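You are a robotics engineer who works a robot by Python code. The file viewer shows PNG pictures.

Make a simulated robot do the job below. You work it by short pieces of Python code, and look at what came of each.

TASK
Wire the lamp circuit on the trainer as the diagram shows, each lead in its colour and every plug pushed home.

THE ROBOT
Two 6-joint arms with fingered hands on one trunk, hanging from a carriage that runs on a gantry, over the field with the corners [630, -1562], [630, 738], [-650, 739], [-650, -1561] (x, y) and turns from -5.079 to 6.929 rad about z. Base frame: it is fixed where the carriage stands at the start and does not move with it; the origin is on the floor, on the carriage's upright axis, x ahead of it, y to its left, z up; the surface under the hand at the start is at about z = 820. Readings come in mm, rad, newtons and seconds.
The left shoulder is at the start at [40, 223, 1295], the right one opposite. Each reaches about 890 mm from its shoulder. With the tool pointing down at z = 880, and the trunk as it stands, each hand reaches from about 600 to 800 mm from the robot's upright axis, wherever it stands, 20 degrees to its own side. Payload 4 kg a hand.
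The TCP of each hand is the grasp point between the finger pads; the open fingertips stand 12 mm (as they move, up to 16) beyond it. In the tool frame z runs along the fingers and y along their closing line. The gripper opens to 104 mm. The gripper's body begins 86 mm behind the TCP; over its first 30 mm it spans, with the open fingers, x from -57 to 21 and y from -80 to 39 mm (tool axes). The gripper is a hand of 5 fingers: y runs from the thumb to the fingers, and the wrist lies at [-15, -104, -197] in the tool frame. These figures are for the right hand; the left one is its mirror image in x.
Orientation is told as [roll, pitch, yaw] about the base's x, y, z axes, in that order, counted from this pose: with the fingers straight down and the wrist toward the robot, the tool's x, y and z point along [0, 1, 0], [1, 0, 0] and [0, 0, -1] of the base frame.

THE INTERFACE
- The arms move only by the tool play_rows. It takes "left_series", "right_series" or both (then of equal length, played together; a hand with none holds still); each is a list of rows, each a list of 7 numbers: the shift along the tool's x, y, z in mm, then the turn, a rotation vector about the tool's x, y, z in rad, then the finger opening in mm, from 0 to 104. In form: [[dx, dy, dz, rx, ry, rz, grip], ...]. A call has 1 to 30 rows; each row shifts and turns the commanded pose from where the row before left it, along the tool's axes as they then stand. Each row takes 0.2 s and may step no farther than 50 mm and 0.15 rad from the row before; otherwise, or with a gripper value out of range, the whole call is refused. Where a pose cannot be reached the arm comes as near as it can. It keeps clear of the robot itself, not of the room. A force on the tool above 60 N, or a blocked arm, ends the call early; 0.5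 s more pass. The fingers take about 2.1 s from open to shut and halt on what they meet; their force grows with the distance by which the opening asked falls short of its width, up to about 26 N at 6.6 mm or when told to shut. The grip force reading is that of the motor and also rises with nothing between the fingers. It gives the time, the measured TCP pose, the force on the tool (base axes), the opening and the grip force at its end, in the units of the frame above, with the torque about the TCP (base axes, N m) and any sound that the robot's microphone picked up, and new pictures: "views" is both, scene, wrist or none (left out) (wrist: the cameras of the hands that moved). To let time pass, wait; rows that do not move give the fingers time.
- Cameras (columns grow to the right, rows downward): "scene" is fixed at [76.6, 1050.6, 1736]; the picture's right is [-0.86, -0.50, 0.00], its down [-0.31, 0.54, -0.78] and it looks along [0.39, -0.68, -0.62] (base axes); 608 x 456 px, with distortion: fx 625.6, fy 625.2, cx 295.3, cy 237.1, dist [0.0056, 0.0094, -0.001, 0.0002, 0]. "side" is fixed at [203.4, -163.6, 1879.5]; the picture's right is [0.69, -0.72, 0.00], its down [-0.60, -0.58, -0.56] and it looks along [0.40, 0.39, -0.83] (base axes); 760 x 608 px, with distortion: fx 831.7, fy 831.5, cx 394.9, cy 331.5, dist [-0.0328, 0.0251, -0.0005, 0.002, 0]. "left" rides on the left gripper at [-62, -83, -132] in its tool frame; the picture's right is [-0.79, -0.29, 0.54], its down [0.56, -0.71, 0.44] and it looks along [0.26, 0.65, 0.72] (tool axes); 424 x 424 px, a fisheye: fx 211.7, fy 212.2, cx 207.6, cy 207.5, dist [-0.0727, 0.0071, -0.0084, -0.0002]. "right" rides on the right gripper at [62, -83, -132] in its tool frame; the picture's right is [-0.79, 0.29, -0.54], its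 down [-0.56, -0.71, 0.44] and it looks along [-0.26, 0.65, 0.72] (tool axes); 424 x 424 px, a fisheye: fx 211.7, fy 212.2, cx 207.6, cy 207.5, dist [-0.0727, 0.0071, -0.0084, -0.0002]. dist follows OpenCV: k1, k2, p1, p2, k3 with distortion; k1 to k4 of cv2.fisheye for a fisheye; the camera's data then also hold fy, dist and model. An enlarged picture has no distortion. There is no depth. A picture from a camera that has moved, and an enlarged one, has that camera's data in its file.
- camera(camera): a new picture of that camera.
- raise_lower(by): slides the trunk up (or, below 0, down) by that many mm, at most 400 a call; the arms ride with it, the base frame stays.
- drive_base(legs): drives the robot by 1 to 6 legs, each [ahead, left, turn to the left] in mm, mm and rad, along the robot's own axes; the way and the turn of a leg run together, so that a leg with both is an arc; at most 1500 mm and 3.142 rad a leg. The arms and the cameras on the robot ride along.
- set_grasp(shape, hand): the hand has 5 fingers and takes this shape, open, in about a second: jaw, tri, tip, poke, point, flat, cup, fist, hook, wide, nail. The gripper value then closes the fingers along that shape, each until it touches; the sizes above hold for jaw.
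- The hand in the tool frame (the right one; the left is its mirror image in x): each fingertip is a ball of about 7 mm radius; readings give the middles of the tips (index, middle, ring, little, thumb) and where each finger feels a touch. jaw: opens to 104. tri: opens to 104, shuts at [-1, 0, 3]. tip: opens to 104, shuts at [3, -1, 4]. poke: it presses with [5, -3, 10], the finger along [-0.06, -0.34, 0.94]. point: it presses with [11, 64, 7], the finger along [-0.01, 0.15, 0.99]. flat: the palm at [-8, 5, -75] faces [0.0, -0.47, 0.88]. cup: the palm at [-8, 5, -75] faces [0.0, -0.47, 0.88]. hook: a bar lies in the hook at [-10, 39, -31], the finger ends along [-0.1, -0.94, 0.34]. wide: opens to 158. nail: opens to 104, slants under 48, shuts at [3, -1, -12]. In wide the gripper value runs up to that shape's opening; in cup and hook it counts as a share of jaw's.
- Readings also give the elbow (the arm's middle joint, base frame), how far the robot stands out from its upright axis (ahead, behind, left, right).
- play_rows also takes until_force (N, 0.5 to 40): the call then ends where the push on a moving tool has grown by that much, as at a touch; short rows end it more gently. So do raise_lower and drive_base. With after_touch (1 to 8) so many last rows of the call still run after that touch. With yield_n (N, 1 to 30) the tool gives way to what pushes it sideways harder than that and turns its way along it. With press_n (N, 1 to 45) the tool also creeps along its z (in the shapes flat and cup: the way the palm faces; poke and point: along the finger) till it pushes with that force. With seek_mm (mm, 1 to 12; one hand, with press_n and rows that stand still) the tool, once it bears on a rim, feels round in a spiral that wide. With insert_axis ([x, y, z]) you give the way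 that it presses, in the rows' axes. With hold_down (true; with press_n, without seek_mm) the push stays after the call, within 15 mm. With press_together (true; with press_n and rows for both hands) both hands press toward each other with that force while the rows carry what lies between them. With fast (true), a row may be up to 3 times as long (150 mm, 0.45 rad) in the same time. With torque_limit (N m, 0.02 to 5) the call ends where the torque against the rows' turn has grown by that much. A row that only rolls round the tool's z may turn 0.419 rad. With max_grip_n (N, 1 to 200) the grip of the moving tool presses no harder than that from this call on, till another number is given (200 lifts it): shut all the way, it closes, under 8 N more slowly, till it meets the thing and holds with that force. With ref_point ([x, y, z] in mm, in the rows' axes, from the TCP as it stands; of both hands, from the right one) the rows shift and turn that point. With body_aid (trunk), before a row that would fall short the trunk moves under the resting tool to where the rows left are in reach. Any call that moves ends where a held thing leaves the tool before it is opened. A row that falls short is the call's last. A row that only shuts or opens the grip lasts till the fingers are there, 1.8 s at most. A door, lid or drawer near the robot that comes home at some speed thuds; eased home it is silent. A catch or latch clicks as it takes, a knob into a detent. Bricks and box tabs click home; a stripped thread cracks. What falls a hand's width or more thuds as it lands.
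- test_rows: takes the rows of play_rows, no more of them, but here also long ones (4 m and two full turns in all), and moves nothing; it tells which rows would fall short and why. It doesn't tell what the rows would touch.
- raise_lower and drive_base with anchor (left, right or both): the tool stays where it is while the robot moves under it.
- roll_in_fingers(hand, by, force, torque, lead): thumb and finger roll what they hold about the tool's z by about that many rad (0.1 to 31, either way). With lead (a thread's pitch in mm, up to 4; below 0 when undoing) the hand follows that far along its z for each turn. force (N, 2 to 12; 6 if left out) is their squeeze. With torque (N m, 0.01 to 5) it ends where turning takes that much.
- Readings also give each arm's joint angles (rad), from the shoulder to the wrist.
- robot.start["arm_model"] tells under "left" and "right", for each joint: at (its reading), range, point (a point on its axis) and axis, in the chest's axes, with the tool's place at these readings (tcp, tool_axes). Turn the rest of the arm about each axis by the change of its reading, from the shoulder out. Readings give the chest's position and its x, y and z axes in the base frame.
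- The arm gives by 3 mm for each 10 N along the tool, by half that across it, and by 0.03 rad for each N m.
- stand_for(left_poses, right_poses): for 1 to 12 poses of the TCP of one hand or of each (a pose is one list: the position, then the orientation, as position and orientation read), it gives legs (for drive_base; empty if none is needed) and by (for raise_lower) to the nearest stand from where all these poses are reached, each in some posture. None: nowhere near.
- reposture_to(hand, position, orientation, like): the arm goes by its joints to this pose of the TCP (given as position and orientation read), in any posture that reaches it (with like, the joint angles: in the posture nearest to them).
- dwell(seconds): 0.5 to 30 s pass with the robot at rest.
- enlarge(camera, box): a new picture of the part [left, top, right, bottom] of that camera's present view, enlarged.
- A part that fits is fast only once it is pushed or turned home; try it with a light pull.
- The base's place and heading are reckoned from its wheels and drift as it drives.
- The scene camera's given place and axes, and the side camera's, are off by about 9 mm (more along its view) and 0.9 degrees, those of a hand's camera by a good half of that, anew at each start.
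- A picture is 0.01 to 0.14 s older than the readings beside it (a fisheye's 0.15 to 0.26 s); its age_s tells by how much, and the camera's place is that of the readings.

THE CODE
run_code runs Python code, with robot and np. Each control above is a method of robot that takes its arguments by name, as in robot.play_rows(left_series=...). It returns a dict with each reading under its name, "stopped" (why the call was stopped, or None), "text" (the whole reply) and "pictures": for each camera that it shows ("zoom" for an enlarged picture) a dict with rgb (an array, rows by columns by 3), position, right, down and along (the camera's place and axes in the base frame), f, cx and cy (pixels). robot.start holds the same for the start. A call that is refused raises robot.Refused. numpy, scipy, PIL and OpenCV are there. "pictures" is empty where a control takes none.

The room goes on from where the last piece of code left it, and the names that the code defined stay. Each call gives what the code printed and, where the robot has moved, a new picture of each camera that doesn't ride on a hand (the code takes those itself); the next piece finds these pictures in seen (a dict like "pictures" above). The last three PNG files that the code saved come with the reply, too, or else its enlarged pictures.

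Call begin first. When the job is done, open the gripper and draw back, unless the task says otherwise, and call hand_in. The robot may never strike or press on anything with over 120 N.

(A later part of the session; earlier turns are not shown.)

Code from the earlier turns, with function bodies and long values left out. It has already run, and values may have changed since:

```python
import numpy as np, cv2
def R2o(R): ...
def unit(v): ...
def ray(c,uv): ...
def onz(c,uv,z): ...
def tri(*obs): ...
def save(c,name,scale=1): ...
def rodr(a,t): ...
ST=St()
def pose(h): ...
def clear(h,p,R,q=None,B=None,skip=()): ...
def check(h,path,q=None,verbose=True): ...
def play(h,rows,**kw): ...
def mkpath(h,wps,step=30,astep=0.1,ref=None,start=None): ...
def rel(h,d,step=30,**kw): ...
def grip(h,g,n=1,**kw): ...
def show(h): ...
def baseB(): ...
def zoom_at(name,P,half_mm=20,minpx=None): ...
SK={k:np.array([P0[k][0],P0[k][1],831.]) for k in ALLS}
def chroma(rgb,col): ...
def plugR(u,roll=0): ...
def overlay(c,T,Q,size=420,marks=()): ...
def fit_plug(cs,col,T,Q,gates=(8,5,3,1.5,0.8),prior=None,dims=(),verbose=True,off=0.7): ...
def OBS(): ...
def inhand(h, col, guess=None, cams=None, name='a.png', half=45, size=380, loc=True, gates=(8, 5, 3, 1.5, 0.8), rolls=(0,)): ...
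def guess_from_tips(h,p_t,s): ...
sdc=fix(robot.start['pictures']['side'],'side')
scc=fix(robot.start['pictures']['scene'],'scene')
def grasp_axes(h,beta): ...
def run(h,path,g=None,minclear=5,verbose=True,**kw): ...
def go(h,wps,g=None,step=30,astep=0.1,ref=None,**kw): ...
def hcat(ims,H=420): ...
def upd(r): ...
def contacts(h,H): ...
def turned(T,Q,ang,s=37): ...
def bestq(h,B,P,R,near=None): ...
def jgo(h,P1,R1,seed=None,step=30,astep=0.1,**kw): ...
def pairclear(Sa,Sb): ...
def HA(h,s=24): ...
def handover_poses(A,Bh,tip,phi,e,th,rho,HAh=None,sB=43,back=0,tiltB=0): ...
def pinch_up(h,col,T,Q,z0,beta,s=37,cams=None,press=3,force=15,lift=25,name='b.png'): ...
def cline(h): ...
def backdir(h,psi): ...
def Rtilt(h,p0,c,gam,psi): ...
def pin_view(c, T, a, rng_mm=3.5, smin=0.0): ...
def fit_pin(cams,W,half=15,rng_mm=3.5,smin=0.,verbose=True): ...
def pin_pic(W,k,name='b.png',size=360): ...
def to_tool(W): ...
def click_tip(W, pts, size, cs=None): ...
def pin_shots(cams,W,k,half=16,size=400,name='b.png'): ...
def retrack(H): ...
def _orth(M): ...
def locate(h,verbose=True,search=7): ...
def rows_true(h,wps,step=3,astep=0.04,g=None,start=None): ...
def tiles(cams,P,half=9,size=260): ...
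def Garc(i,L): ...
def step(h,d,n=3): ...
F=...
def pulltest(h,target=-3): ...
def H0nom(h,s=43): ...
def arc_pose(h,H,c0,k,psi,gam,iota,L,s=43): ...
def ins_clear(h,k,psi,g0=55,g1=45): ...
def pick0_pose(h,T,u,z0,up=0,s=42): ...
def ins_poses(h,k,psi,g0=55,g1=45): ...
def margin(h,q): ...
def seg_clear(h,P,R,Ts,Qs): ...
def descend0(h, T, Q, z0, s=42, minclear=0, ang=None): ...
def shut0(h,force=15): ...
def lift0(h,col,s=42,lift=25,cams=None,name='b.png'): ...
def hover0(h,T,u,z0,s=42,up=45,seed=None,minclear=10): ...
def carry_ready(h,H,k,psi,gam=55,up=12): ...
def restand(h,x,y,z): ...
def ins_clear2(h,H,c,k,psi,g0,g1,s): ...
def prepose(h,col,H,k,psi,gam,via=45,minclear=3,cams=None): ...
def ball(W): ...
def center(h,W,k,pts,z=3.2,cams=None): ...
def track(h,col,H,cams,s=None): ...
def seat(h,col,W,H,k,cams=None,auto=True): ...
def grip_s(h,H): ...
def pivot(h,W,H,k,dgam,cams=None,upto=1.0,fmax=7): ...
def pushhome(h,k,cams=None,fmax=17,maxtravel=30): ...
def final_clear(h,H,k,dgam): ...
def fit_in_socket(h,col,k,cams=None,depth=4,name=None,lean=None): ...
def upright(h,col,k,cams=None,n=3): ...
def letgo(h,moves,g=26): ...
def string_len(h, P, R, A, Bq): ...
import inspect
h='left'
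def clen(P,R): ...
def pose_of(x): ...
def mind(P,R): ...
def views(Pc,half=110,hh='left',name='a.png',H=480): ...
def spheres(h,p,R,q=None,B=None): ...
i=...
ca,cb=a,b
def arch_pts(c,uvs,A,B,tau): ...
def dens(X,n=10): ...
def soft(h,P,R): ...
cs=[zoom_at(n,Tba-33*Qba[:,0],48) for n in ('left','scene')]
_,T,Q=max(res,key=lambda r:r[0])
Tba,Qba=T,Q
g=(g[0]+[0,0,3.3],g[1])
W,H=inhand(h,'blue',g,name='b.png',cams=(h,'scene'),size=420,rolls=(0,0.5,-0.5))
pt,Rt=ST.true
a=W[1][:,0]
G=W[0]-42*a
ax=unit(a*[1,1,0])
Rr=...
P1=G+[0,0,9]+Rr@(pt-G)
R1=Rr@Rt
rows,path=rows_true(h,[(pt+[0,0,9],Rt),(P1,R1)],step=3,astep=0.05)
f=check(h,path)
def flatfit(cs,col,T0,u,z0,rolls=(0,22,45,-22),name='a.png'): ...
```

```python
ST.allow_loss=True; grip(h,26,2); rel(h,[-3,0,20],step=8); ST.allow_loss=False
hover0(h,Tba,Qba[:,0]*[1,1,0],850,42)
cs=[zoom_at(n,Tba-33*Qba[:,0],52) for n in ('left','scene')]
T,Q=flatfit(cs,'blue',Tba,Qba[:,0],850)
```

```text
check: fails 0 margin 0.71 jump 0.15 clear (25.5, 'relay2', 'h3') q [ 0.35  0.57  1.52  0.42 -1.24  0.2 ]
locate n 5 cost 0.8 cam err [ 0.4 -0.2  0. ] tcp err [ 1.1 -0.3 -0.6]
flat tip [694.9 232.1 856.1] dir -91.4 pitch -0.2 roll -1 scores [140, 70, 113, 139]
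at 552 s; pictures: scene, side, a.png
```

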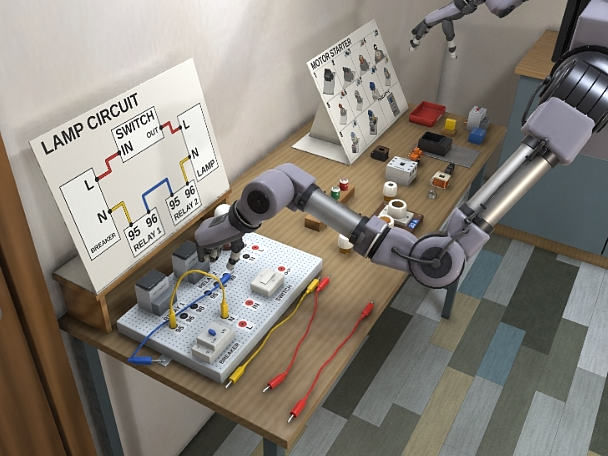

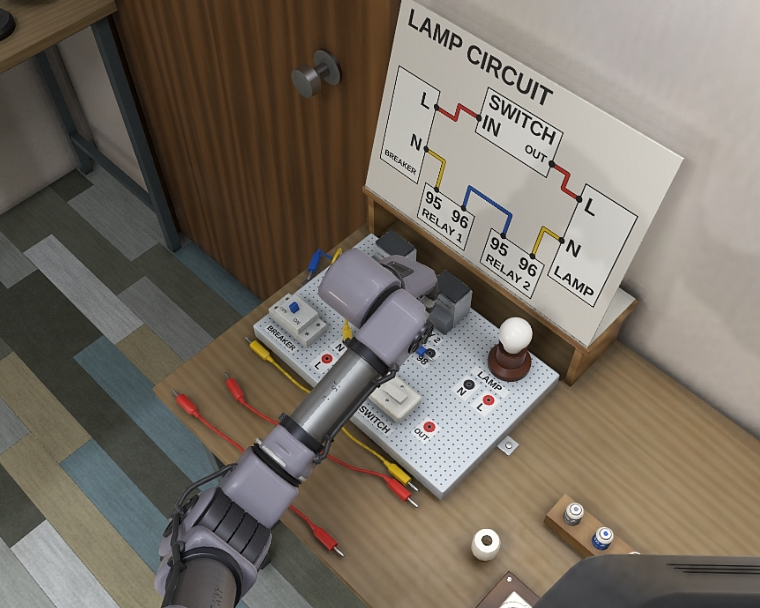

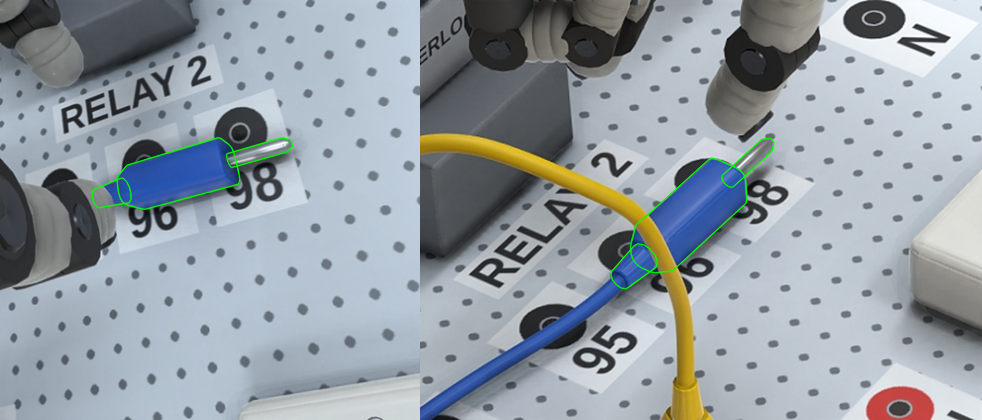

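```python
Tba,Qba=T,Q
descend0(h,T,Q,850,41,ang=-93); shut0(h,15); show(h)
g=guess_from_tips(h,grasp_axes(h,0.0)[0],41); g=(g[0]+[0,0,3.3],g[1])
W,H=inhand(h,'blue',g,name='a.png',cams=(h,'scene'),size=420); contacts(h,H); print(W[0],np.round(W[1],2))
```

```text
check: fails 0 margin 0.67 jump 0.02 clear (3.3, 'board', 'h0') q [ 0.34  0.52  1.41  0.39 -1.12  0.17]
  down 0 tcp z 12.8 Fz 0.8 touch [None, None, None, None, [-1.9, -24.1, 11.8]]
  shut: gf 14.9 w 9.5 [-5.8, 9.1, 3.4] [2.1, -11.1, 2.2]
left [697.4, 276.3, 861.0] [0.008, -0.014, 0.229] F [-0.19, 0.16, 3.1] w 9.5 gf 14.9 tips [-5.8, 9.1, 3.4] [2.1, -11.1, 2.2] [('left_touch', [[-5.4, 4.7, 3.2], None, None, None, [0.5, -7.9, 4.5]])]
locate n 5 cost 0.9 cam err [ 0.8 -0.8 -0.4] tcp err [0.7 0.4 1.2]
fit tip [688.9 234.9 854.6] axis [-0.208 -0.977 -0.039] n [88, 58] rms [0.25, 0.22] off [ 0.  -0.  -0.   0.1] 
in tool: tip [-38.7 -18.6   7.1] axis [-0.905 -0.426  0.026] grip at s=40.9 off axis 3.2 world tip [688.9 234.9 854.6] [-0.208 -0.977 -0.039]
plug frame:  index c[-41.6  11.    3. ] t[-40.1   6.8   3.1] thumb c[-40.2 -10.7   3.4] t[-40.   -7.    1.3] gf 14.9
[688.871 234.931 854.585] [[-0.21  0.98  0.02]
 [-0.98 -0.21 -0.04]
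 [-0.04 -0.03  1.  ]]
at 557 s; pictures: scene, side, a.png
```

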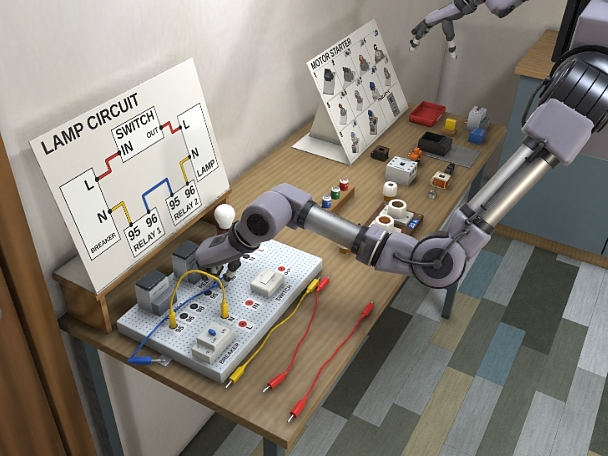

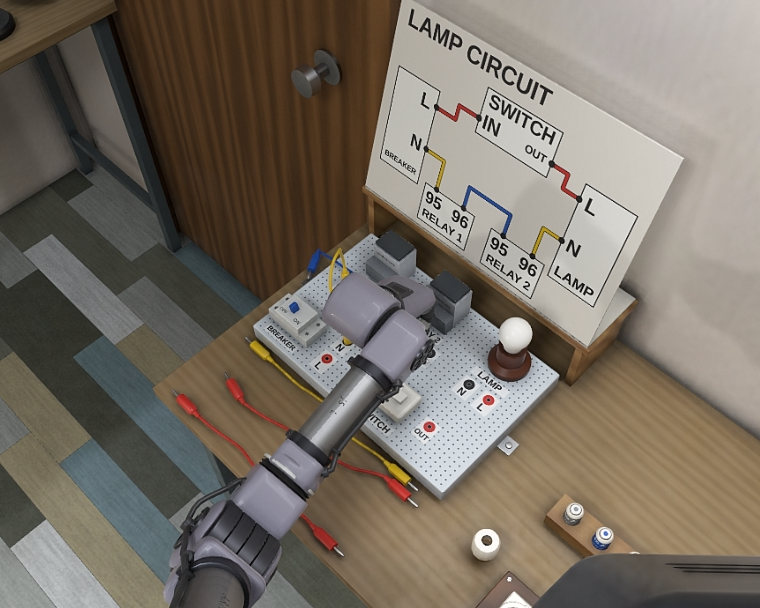

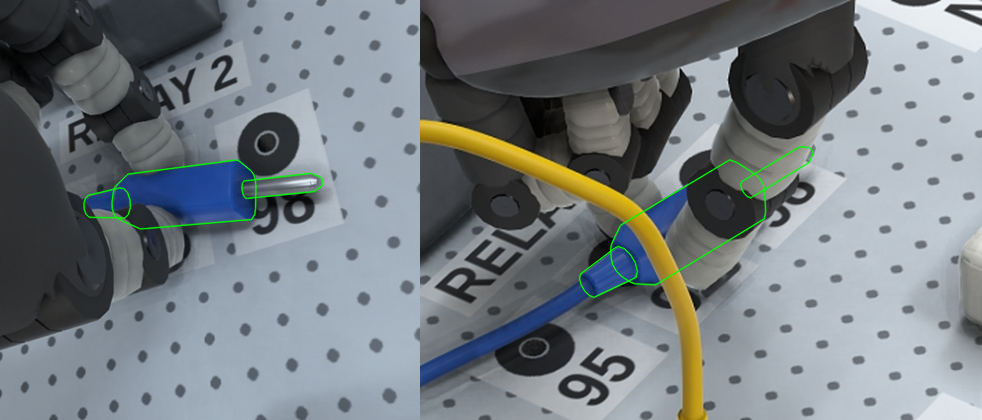

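```python
rel(h,[0,0,8],step=2.7); rel(h,[0,0,17],step=6); upd(robot.dwell(seconds=0.5)); show(h)
W,H=inhand(h,'blue',H,name='b.png',cams=(h,'scene'),size=300); contacts(h,H)
nb=onz(ca,(219,160),828); print('bb neck',nb)
P,R=pose(h); neck=W[0]-62*W[1][:,0]; off=P-neck; print(neck,np.linalg.norm(neck-nb))
wps=[]
for t,x in ((25,712),(45,724),(65,730),(84,730)):
    n_=np.array([x,nb[1]-222*np.cos(np.radians(t)),nb[2]+222*np.sin(np.radians(t))]); wps.append((n_+off,R)); print(np.round(n_+off),soft(h,n_+off,R),clear(h,n_+off,R)[:2])
check(h,mkpath(h,wps,12))
```

```text
left [697.7, 275.4, 884.3] [0.005, -0.007, 0.23] F [0.13, 0.2, 0.04] w 9.4 gf 14.9 tips [-5.8, 9.1, 3.4] [1.1, -11.3, 2.4] [('left_touch', [[-5.7, 5.4, 3.2], None, None, None, [-0.6, -6.4, 2.0]])]
locate n 5 cost 1.8 cam err [ 1.1  0.1 -0.5] tcp err [0.6 0.7 1.3]
fit tip [692.4 233.1 877.2] axis [-0.119 -0.991 -0.062] n [90, 58] rms [0.2, 0.21] off [ 0. -0.  0.  0.] 
in tool: tip [-40.6 -15.5   8.1] axis [-0.938 -0.342  0.054] grip at s=41.1 off axis 3.0 world tip [692.4 233.1 877.2] [-0.119 -0.991 -0.062]
plug frame:  index c[-41.3  11.2   2.7] t[-40.2   7.7   2.9] thumb c[-40.9 -10.4   3.2] t[-41.   -5.2   3.7] gf 14.9
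bb neck [732.133 517.388 828.   ]
[699.802 294.5   881.058] 231.38647133448782
[710. 297. 925.] (51.9, 'y2', 'h19') [(26.4, 'relay2', 'h1'), (38.0, 'relay2s', 'h0')]
[722. 341. 988.] (59.9, 'y2', 'h20') [(46.8, 'card', 'h6'), (72.6, 'relay1', 'h0')]
[ 728.  404. 1032.] (62.2, 'y2', 'h7') [(40.8, 'card', 'h6'), (107.4, 'relay1', 'h0')]
[ 728.  475. 1052.] (96.6, 'y2', 'h7') [(40.8, 'card', 'h6'), (138.6, 'relay1', 'h0')]
check: fails 0 margin 0.42 jump 0.18 clear (19.3, 'relay2', 'h3') q [ 1.24  0.73  0.45  0.49 -1.17 -0.45]
at 559 s; pictures: scene, side, b.png
```

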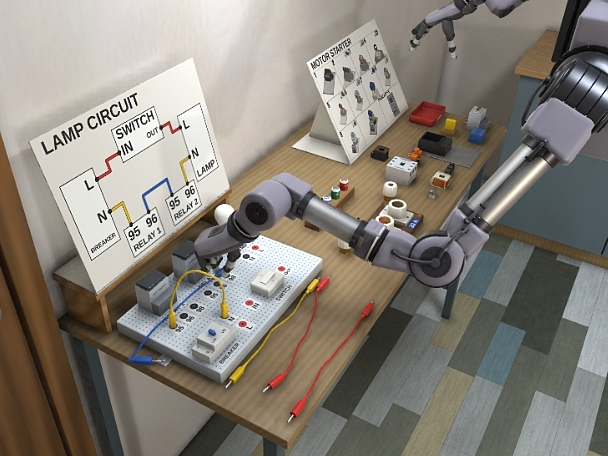

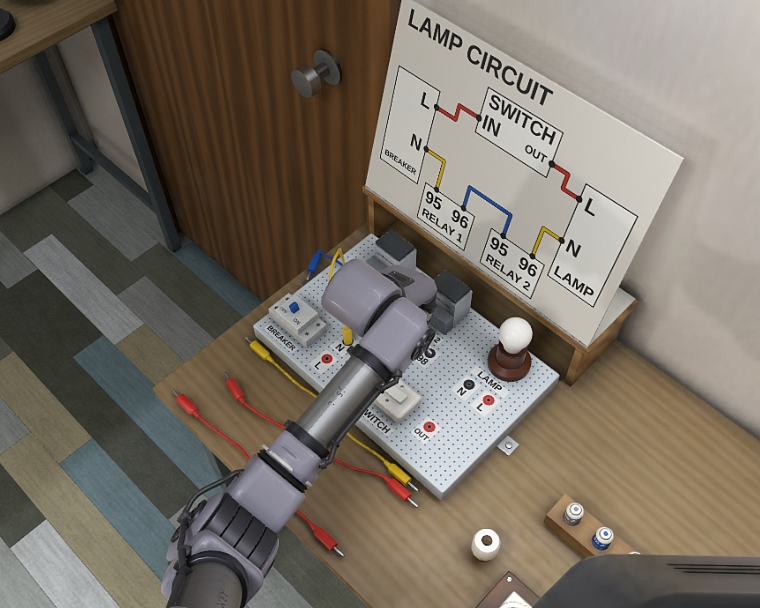

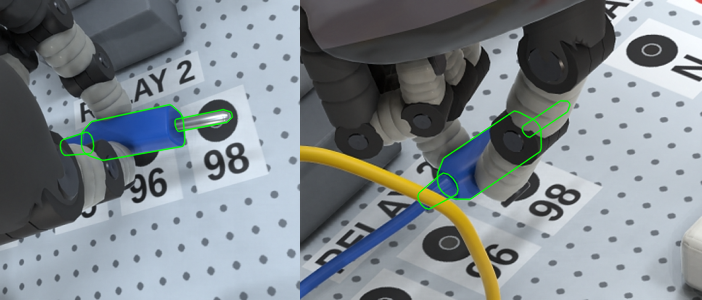

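```python
wps[-1]=(np.array([726,466,1052.]),R)
go(h,wps,step=9); upd(robot.dwell(seconds=0.5)); show(h)
for dz in (20,20,25,25,30): upd(robot.raise_lower(by=dz,until_force=4))
upd(robot.dwell(seconds=1.5)); show(h); print(baseB())
views([720,480,960],170,hh=None)
```

```text
check: fails 0 margin 0.61 jump 0.08 clear (19.2, 'relay2', 'h3') q [ 1.11  0.74  0.65  0.54 -1.24 -0.37]
left [723.7, 466.0, 1054.4] [0.005, -0.007, 0.23] F [-0.17, -0.15, 0.07] w 9.5 gf 14.7 tips [-5.8, 9.1, 3.4] [0.3, -11.2, 2.8] [('left_touch', [[-4.9, 5.3, 3.2], None, None, None, [-0.7, -5.5, 1.8]])]
left [724.5, 465.7, 1174.8] [0.005, -0.007, 0.23] F [0.14, -0.27, -0.31] w 9.2 gf 15.3 tips [-5.8, 9.1, 3.4] [0.9, -11.6, 2.0] [('left_touch', [[-5.3, 5.7, 3.0], None, None, None, [-1.4, -6.1, 2.4]])]
(120.7, -231.6, np.float64(-0.00329998802107827), 1407.6)
at 580 s; pictures: scene, side, a.png
```

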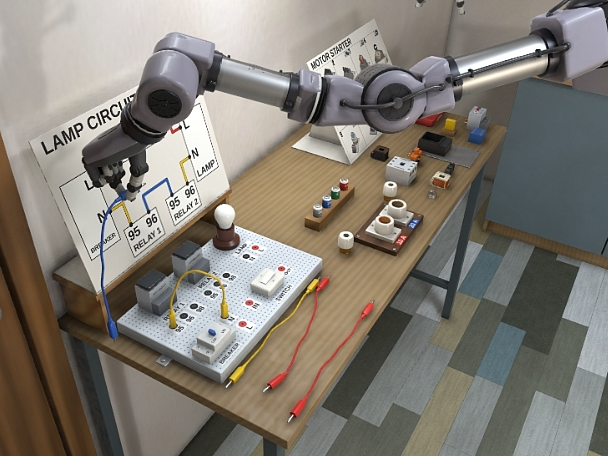

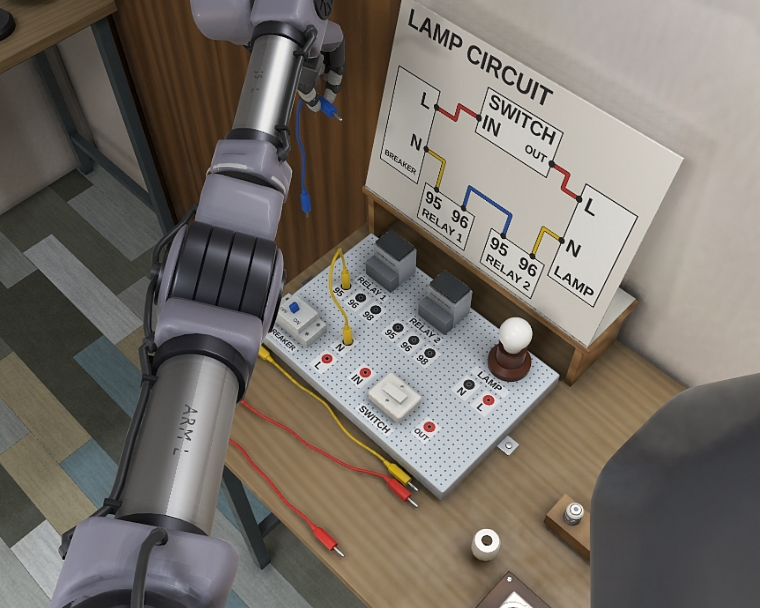

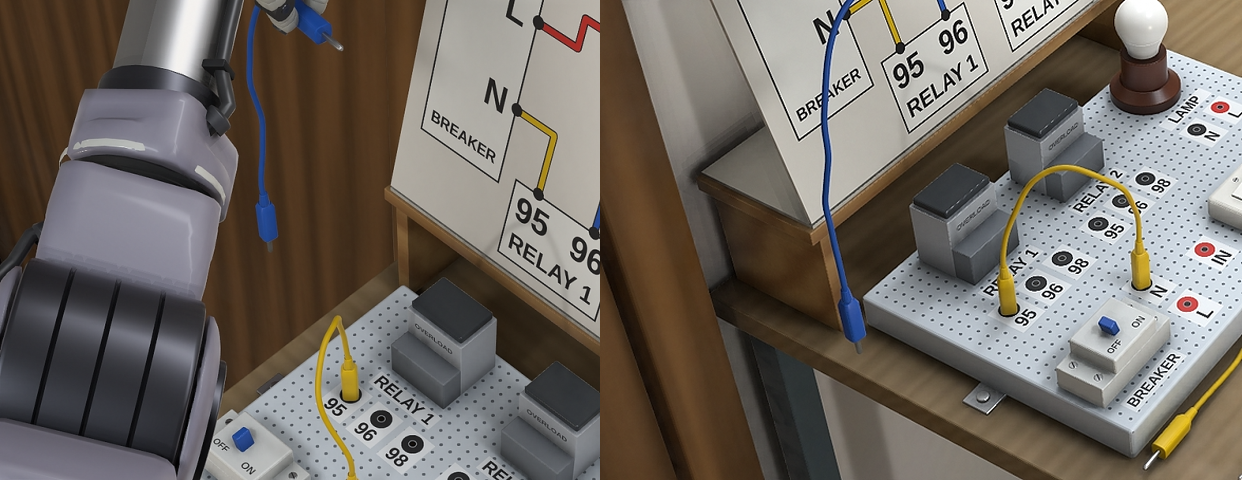

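```python
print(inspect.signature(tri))
def tri2(uvs,uvc,cs=None):
    cs=cs or (sdc,scc); A=np.zeros((3,3)); b=np.zeros(3)
    for c,uv in zip(cs,(uvs,uvc)):
        d=unit(ray(c,uv)); M=np.eye(3)-np.outer(d,d); A+=M; b+=M@np.array(c['position'])
    X=np.linalg.solve(A,b); return X
Xt=tri2((307,218),(114,341)); P,R=pose(h); print(Xt,Xt-P); dang=Xt-P
def blobs(c,col,minarea=15):
    m=(chroma(c['rgb'],col)>0.03).astype(np.uint8); n,l,s,ce=cv2.connectedComponentsWithStats(m); return l,s
```

```text
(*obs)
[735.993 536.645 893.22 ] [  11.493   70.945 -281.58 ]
at 580 s; pictures: none, as the robot has not moved
```

```python
upd(robot.raise_lower(by=20,until_force=4)); upd(robot.raise_lower(by=22,until_force=4))
P,R=pose(h)
wps=[(np.array([717,440,P[2]]),R),(np.array([717,269,P[2]]),R),(np.array([685,189,P[2]-10]),R),(np.array([683,56,P[2]-50]),R)]
go(h,wps,step=8); upd(robot.dwell(seconds=2)); show(h)
views([690,150,940],150,hh=None)
```

```text
check: fails 0 margin 0.12 jump 0.10 clear (49.4, 'card', 'h4') q [ 0.47 -0.03  1.89 -0.17 -1.72  0.15]
left [684.2, 54.5, 1166.4] [0.005, -0.007, 0.23] F [0.18, 0.0, -0.02] w 9.6 gf 15.0 tips [-5.8, 9.1, 3.4] [0.7, -11.7, 3.0] [('left_touch', [[-5.7, 3.9, 3.4], None, None, None, [-1.1, -6.4, 2.1]])]
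at 598 s; pictures: scene, side, a.png
```

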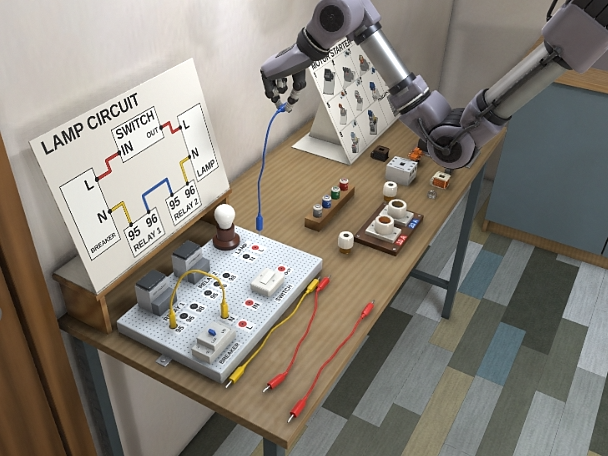

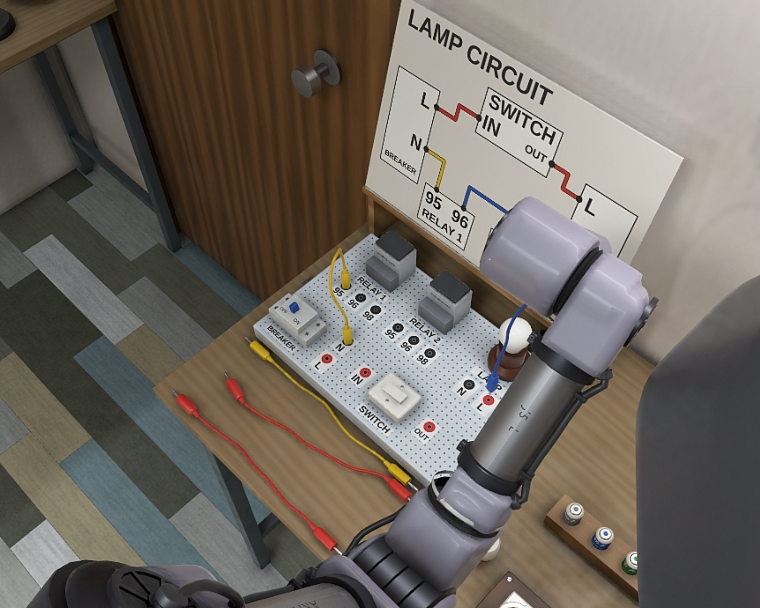

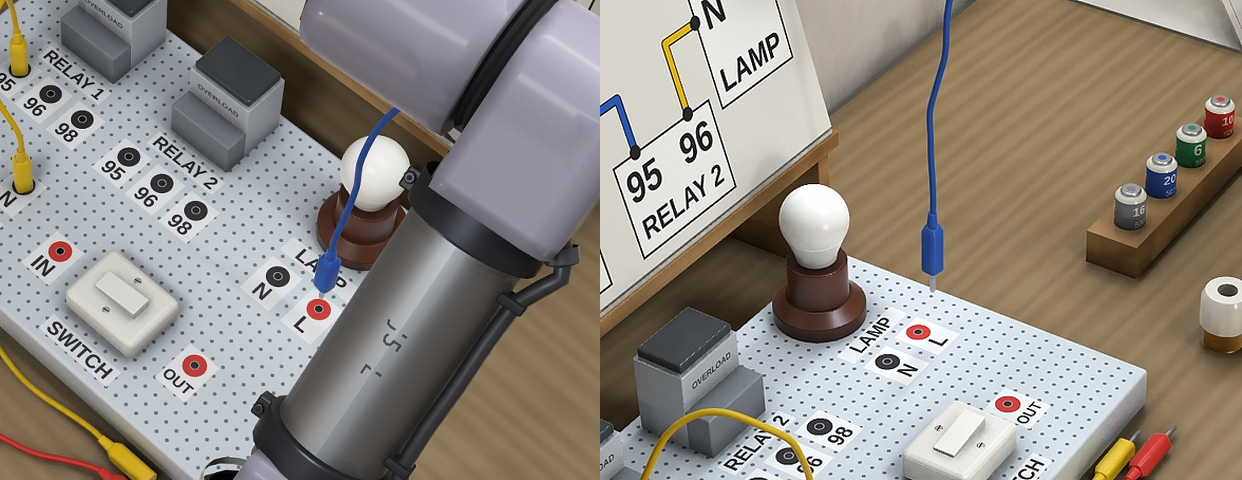

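```python
c1=zoom_at('side',np.array([693,125,900.]),40); c2=zoom_at('scene',np.array([693,125,900.]),40)
T,Q=fit_plug([c1,c2],'blue',np.array([695,125,885.]),plugR([0,0,-1]),off=0.25,gates=(12,8,4,2,1)); save(hcat([overlay(c,T,Q,300) for c in (c1,c2)],300),'b.png')
P,R=pose(h); assert abs(T[2]-885)<10 and abs(T[0]-695)<12
P0=P+np.array([686,122,849.5])-T; print(P0)
wps=[(P0+[0,0,8],R),(P0,R),(P0+[0,22,-3],R),(P0+[0,48,-18],R),(P0+[0,72,-50],R),(P0+[0,95,-66],R)]
go(h,wps,step=5); upd(robot.dwell(seconds=1)); show(h)
views([690,190,930],150,hh=None)
```

```text
fit tip [695.9 130.3 883.3] axis [ 0.001  0.021 -1.   ] n [152, 161] rms [0.29, 0.18] off [-0.  0. -0. -0.] 
[ 674.335   46.212 1132.594]
check: fails 0 margin 0.09 jump 0.02 clear (86.2, 'card', 'h6') q [ 0.27  0.25  1.78  0.09 -1.42  0.26]
left [674.7, 141.9, 1066.9] [0.006, -0.007, 0.23] F [-0.03, -0.01, -0.19] w 8.9 gf 15.2 tips [-5.8, 9.1, 3.4] [0.7, -11.7, 3.0] [('left_touch', [[-4.8, 5.0, 2.2], None, None, None, [-1.1, -5.8, 3.5]])]
at 606 s; pictures: scene, side, b.png, a.png
```

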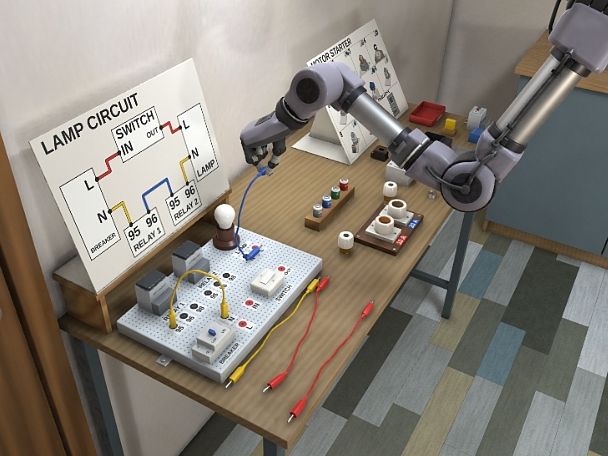

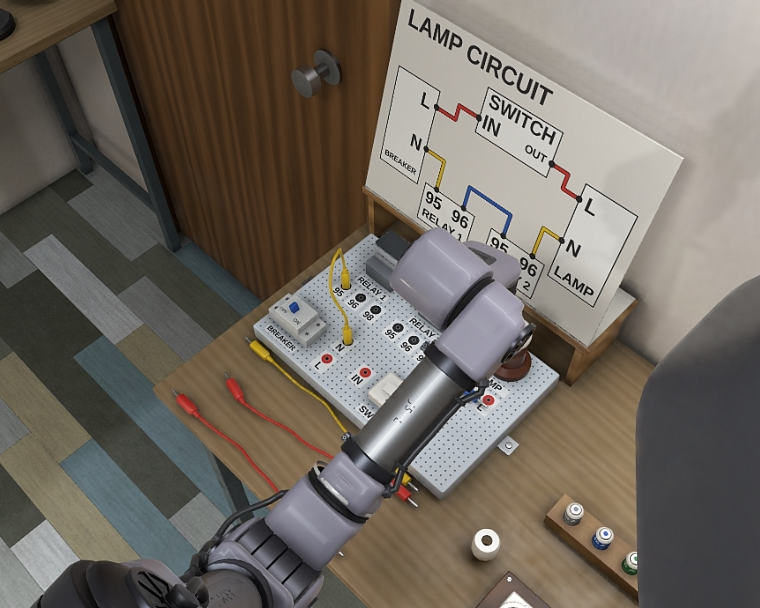

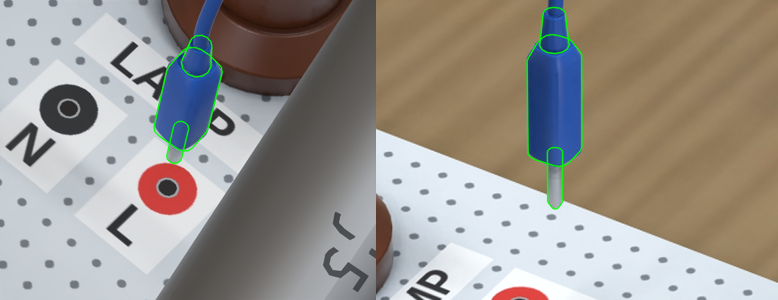

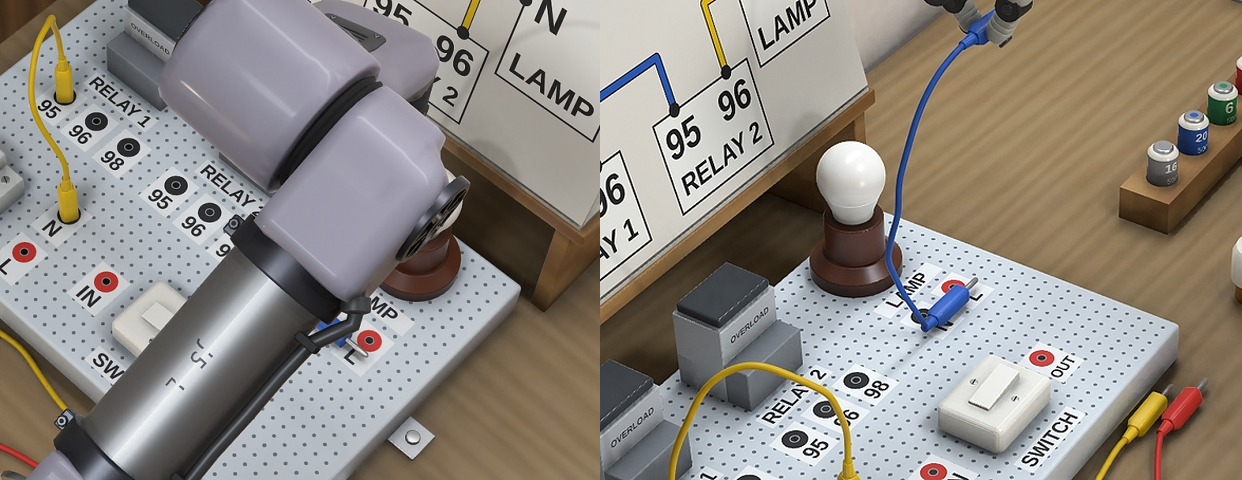

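```python
P,R=pose(h)
go(h,[(np.array([674,200,1050.]),R),(np.array([672,250,1015.]),R)],step=7)
restand(h,120,-230,1240); upd(robot.dwell(seconds=0.5)); show(h)
W,H=inhand(h,'blue',H,name='b.png',cams=(h,'scene'),size=300); contacts(h,H)
views([690,250,930],150,hh=None)
P1,R1=carry_ready(h,H,'R1_98',14,55,9); print(P1,R2o(R1),clear(h,P1,R1)[:3],soft(h,P1,R1),'axis',R1@H[1][:,0])
```

```text
check: fails 0 margin 0.42 jump 0.02 clear (94.1, 'card', 'h6') q [ 0.23  0.51  1.54  0.35 -1.14  0.24]
stand [ 120.5   -231.3     -0.003 1241.4  ]
left [672.3, 249.5, 1015.7] [0.006, -0.007, 0.23] F [0.21, 0.26, -0.01] w 8.9 gf 14.8 tips [-5.8, 9.1, 3.4] [1.3, -10.9, 1.4] [('left_touch', [[-5.1, 5.4, 3.8], None, None, None, [-1.1, -5.9, 3.0]])]
locate n 4 cost 1.0 cam err [0.7 0.  0.7] tcp err [0.  0.3 1.7]
fit tip [ 669.3  206.9 1009. ] axis [-0.06  -0.997 -0.049] n [88, 62] rms [0.23, 0.22] off [ 0.  -0.   0.   0.1] 
in tool: tip [-41.1 -12.8   8. ] axis [-0.957 -0.286  0.042] grip at s=40.9 off axis 3.9 world tip [ 669.3  206.9 1009. ] [-0.06  -0.997 -0.049]
plug frame:  index c[-40.3  11.    2.6] t[-39.9   7.2   2.3] thumb c[-41.5 -10.2   5.2] t[-40.5  -4.7   3.5] gf 14.8
[699.497 376.554 898.215] [ 0.89  -0.282  0.351] [(18.4, 'relay1', 'h3'), (21.4, 'relay1s', 'h1'), (22.2, 'plugBN', 'h10')] (30.0, 'y2', 'h10') axis [ 0.139 -0.557 -0.819]
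at 615 s; pictures: scene, side, b.png, a.png
```

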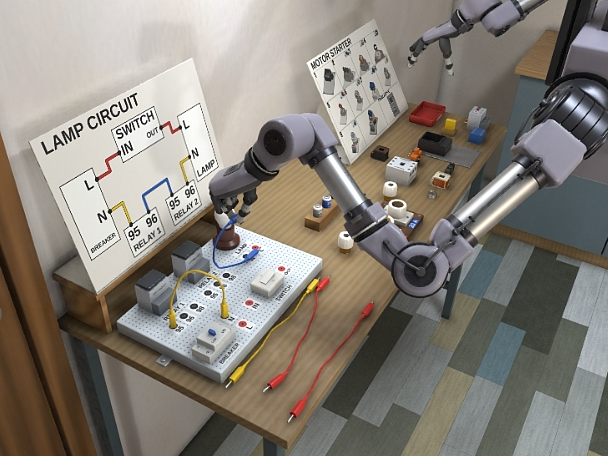

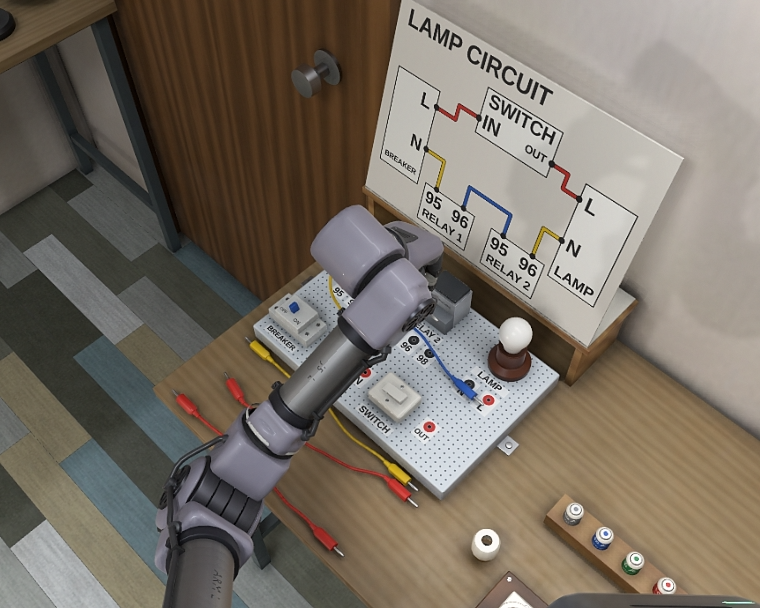

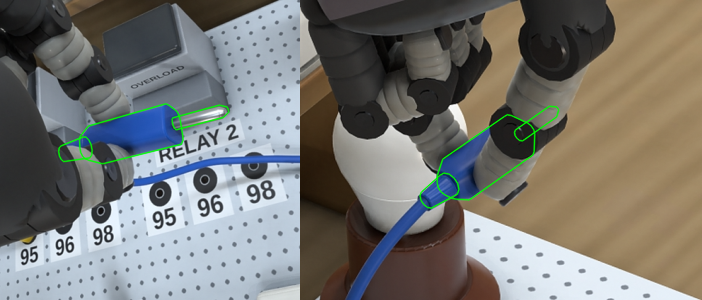

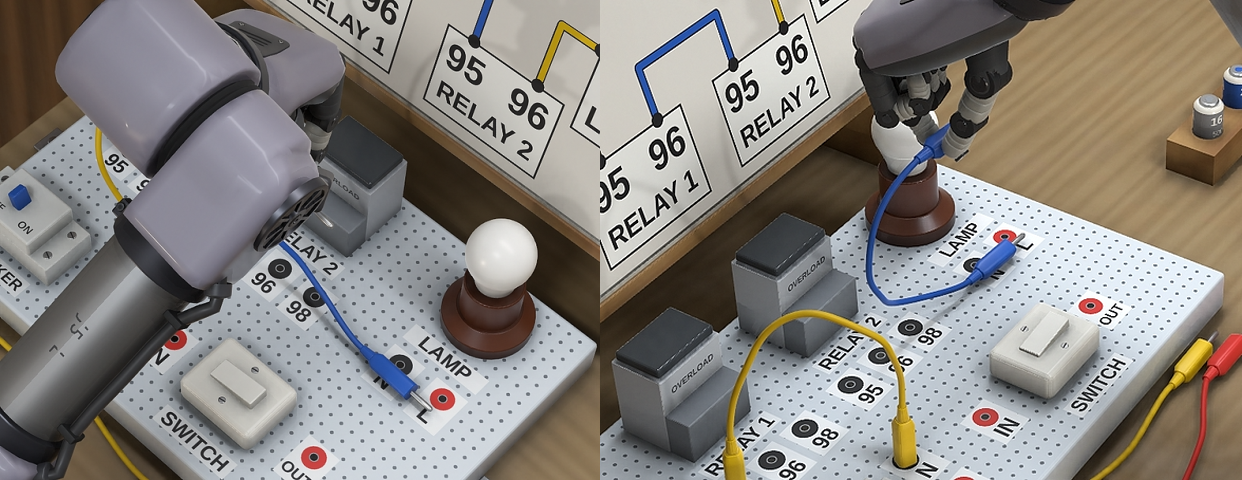

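```python
RA=Rtilt(h,H[1][:,0],cline(h),35,0) if False else None
PA,RA=carry_ready(h,H,'R1_98',0,35,9); PB,RB=carry_ready(h,H,'R1_98',8,52,9)
wps=[(np.array([670,310,968.]),RA),(np.array([682,356,938.]),RB)]
path=mkpath(h,wps,6,0.05); print(min(soft(h,*x) for x in path))
run(h,path,minclear=8); upd(robot.dwell(seconds=0.5)); show(h)
W,H=inhand(h,'blue',H,name='b.png',cams=(h,'scene'),size=300); contacts(h,H)
views([690,300,900],130)
```

```text
(22.6, 'y2', 'h8')
check: fails 0 margin 0.38 jump 0.05 clear (33.5, 'plugBN', 'h8') q [ 0.32  0.42  1.47 -0.59 -1.07  0.2 ]
left [682.3, 355.8, 938.2] [0.836, -0.28, 0.257] F [0.27, -0.17, 0.21] w 9.5 gf 15.0 tips [-5.8, 9.1, 3.4] [1.3, -10.9, 1.4] [('left_touch', [[-4.7, 4.0, 3.4], None, None, None, [-1.5, -6.2, 2.4]])]
locate n 5 cost 1.5 cam err [-0.3  0.7  1.3] tcp err [-0.   0.7  0.1]
fit tip [684.  331.  902.7] axis [ 0.054 -0.685 -0.726] n [71, 56] rms [0.4, 0.27] off [-0.1 -0.1  0.1  0.2] 
in tool: tip [-41.2 -14.4   3.4] axis [-0.946 -0.318 -0.058] grip at s=41.1 off axis 3.4 world tip [684.  331.  902.7] [ 0.054 -0.685 -0.726]
plug frame:  index c[-41.   10.9   2.7] t[-40.4   5.7   2.5] thumb c[-41.3 -10.3   4. ] t[-40.2  -5.    3.1] gf 15.0
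at 622 s; pictures: scene, side, b.png, a.png
```

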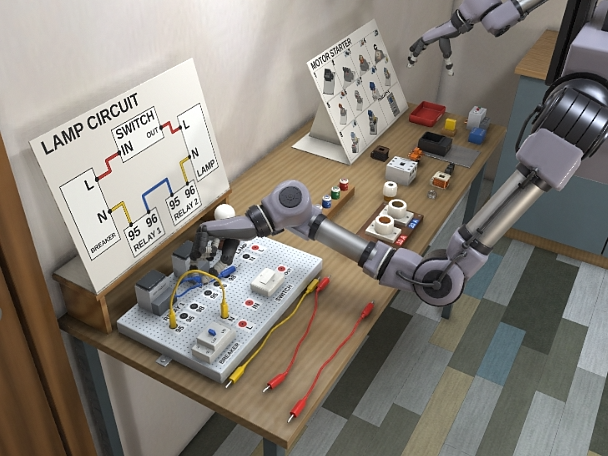

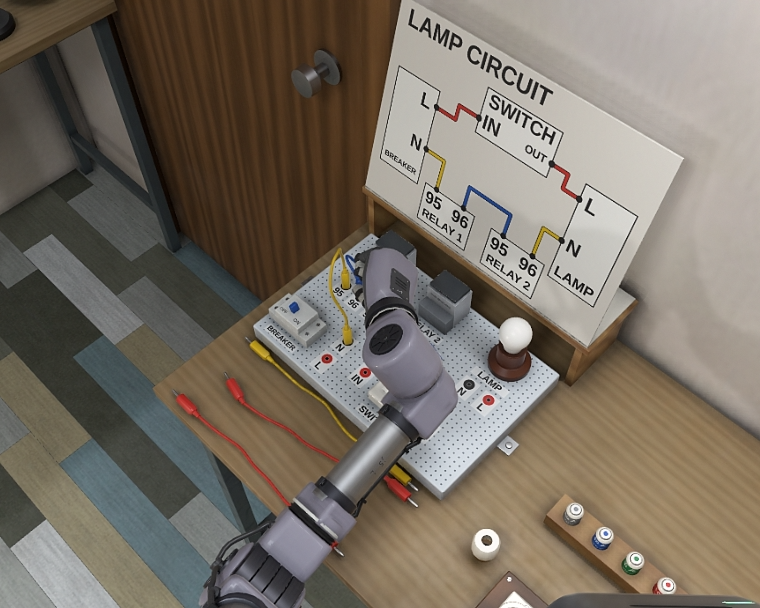

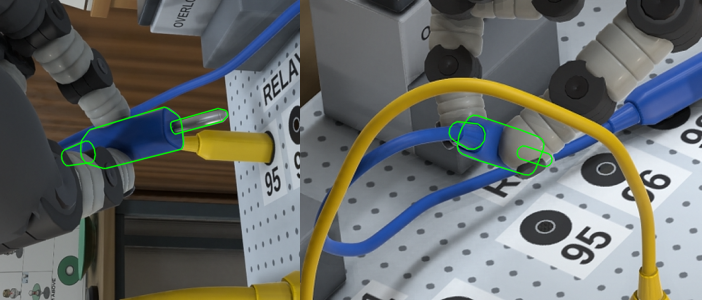

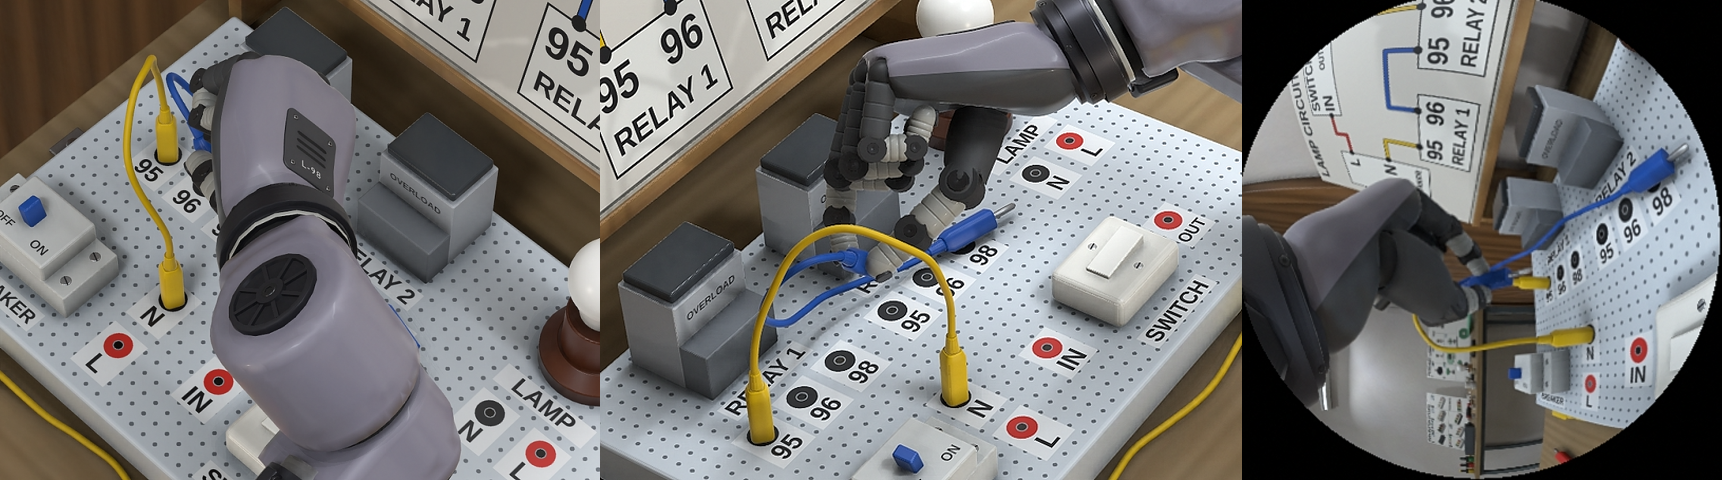

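```python
k='R1_98'
for psi in (10,14,18,22):
    for gam in (51,54):
        P1,R1=carry_ready(h,H,k,psi,gam,0); print(psi,gam,[x for x in clear(h,P1,R1)[:3]],soft(h,P1,R1)[0])
ST.cur=SK[k]; P1,R1=carry_ready(h,H,k,17,52,10)
rows,path=rows_true(h,[(P1+[-4,0,14],R1),(P1,R1)],step=4,astep=0.04); f=check(h,path); assert f[0]==0 and f[3][0]>4
play(h,rows); upd(robot.dwell(seconds=0.5)); show(h)
W,H=inhand(h,'blue',H,name='b.png',cams=(h,'scene'),size=400); contacts(h,H); print(ball(W)-SK[k])
views([690,320,890],110)
```

```text
10 51 [(8.4, 'switch', 'h28'), (14.1, 'relay1s', 'h2'), (17.9, 'plugBN', 'h10')] 25.2
10 54 [(4.3, 'switch', 'h28'), (14.0, 'relay1s', 'h2'), (15.7, 'board', 'h28')] 26.5
14 51 [(14.6, 'relay1s', 'h2'), (16.0, 'switch', 'h28'), (18.5, 'relay1', 'h3')] 27.5
14 54 [(13.2, 'switch', 'h28'), (14.4, 'relay1s', 'h2'), (15.7, 'board', 'h28')] 29.0
18 51 [(15.3, 'relay1s', 'h2'), (18.7, 'relay1', 'h3'), (21.6, 'relay2', 'h6')] 30.0
18 54 [(14.9, 'relay1s', 'h2'), (15.7, 'board', 'h28'), (17.0, 'relay2', 'h6')] 31.7
22 51 [(15.9, 'relay1s', 'h3'), (17.8, 'relay1', 'h4'), (22.2, 'relay2', 'h6')] 32.5
22 54 [(15.5, 'relay1s', 'h3'), (15.7, 'board', 'h28'), (17.4, 'relay2', 'h6')] 34.1
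check: fails 0 margin 0.50 jump 0.04 clear (18.5, 'relay1', 'h3') q [ 0.45  0.35  1.08 -0.95 -1.    0.51]
left [698.4, 378.0, 898.7] [0.927, -0.321, 0.419] F [-0.02, -0.07, 0.08] w 9.4 gf 14.6 tips [-5.8, 9.1, 3.4] [1.3, -10.9, 1.4] [('left_touch', [[-5.0, 4.5, 3.7], None, None, None, [-0.6, -5.6, 1.7]])]
locate n 4 cost 0.9 cam err [-0.7  0.5  0. ] tcp err [-0.1  0.6 -0.1]
fit tip [703.8 354.3 862.5] axis [ 0.157 -0.662 -0.733] n [84, 50] rms [0.25, 0.37] off [-0.1 -0.1  0.   0.1] 
in tool: tip [-40.9 -16.    0.1] axis [-0.926 -0.351 -0.141] grip at s=41.4 off axis 3.6 world tip [703.8 354.3 862.5] [ 0.157 -0.662 -0.733]
plug frame:  index c[-41.7  11.3   0.7] t[-40.9   6.8   1.1] thumb c[-41.   -9.2   6.2] t[-41.2  -3.7   4.9] gf 14.6
[-0.915 -1.753 13.889]
at 625 s; pictures: scene, side, b.png, a.png
```

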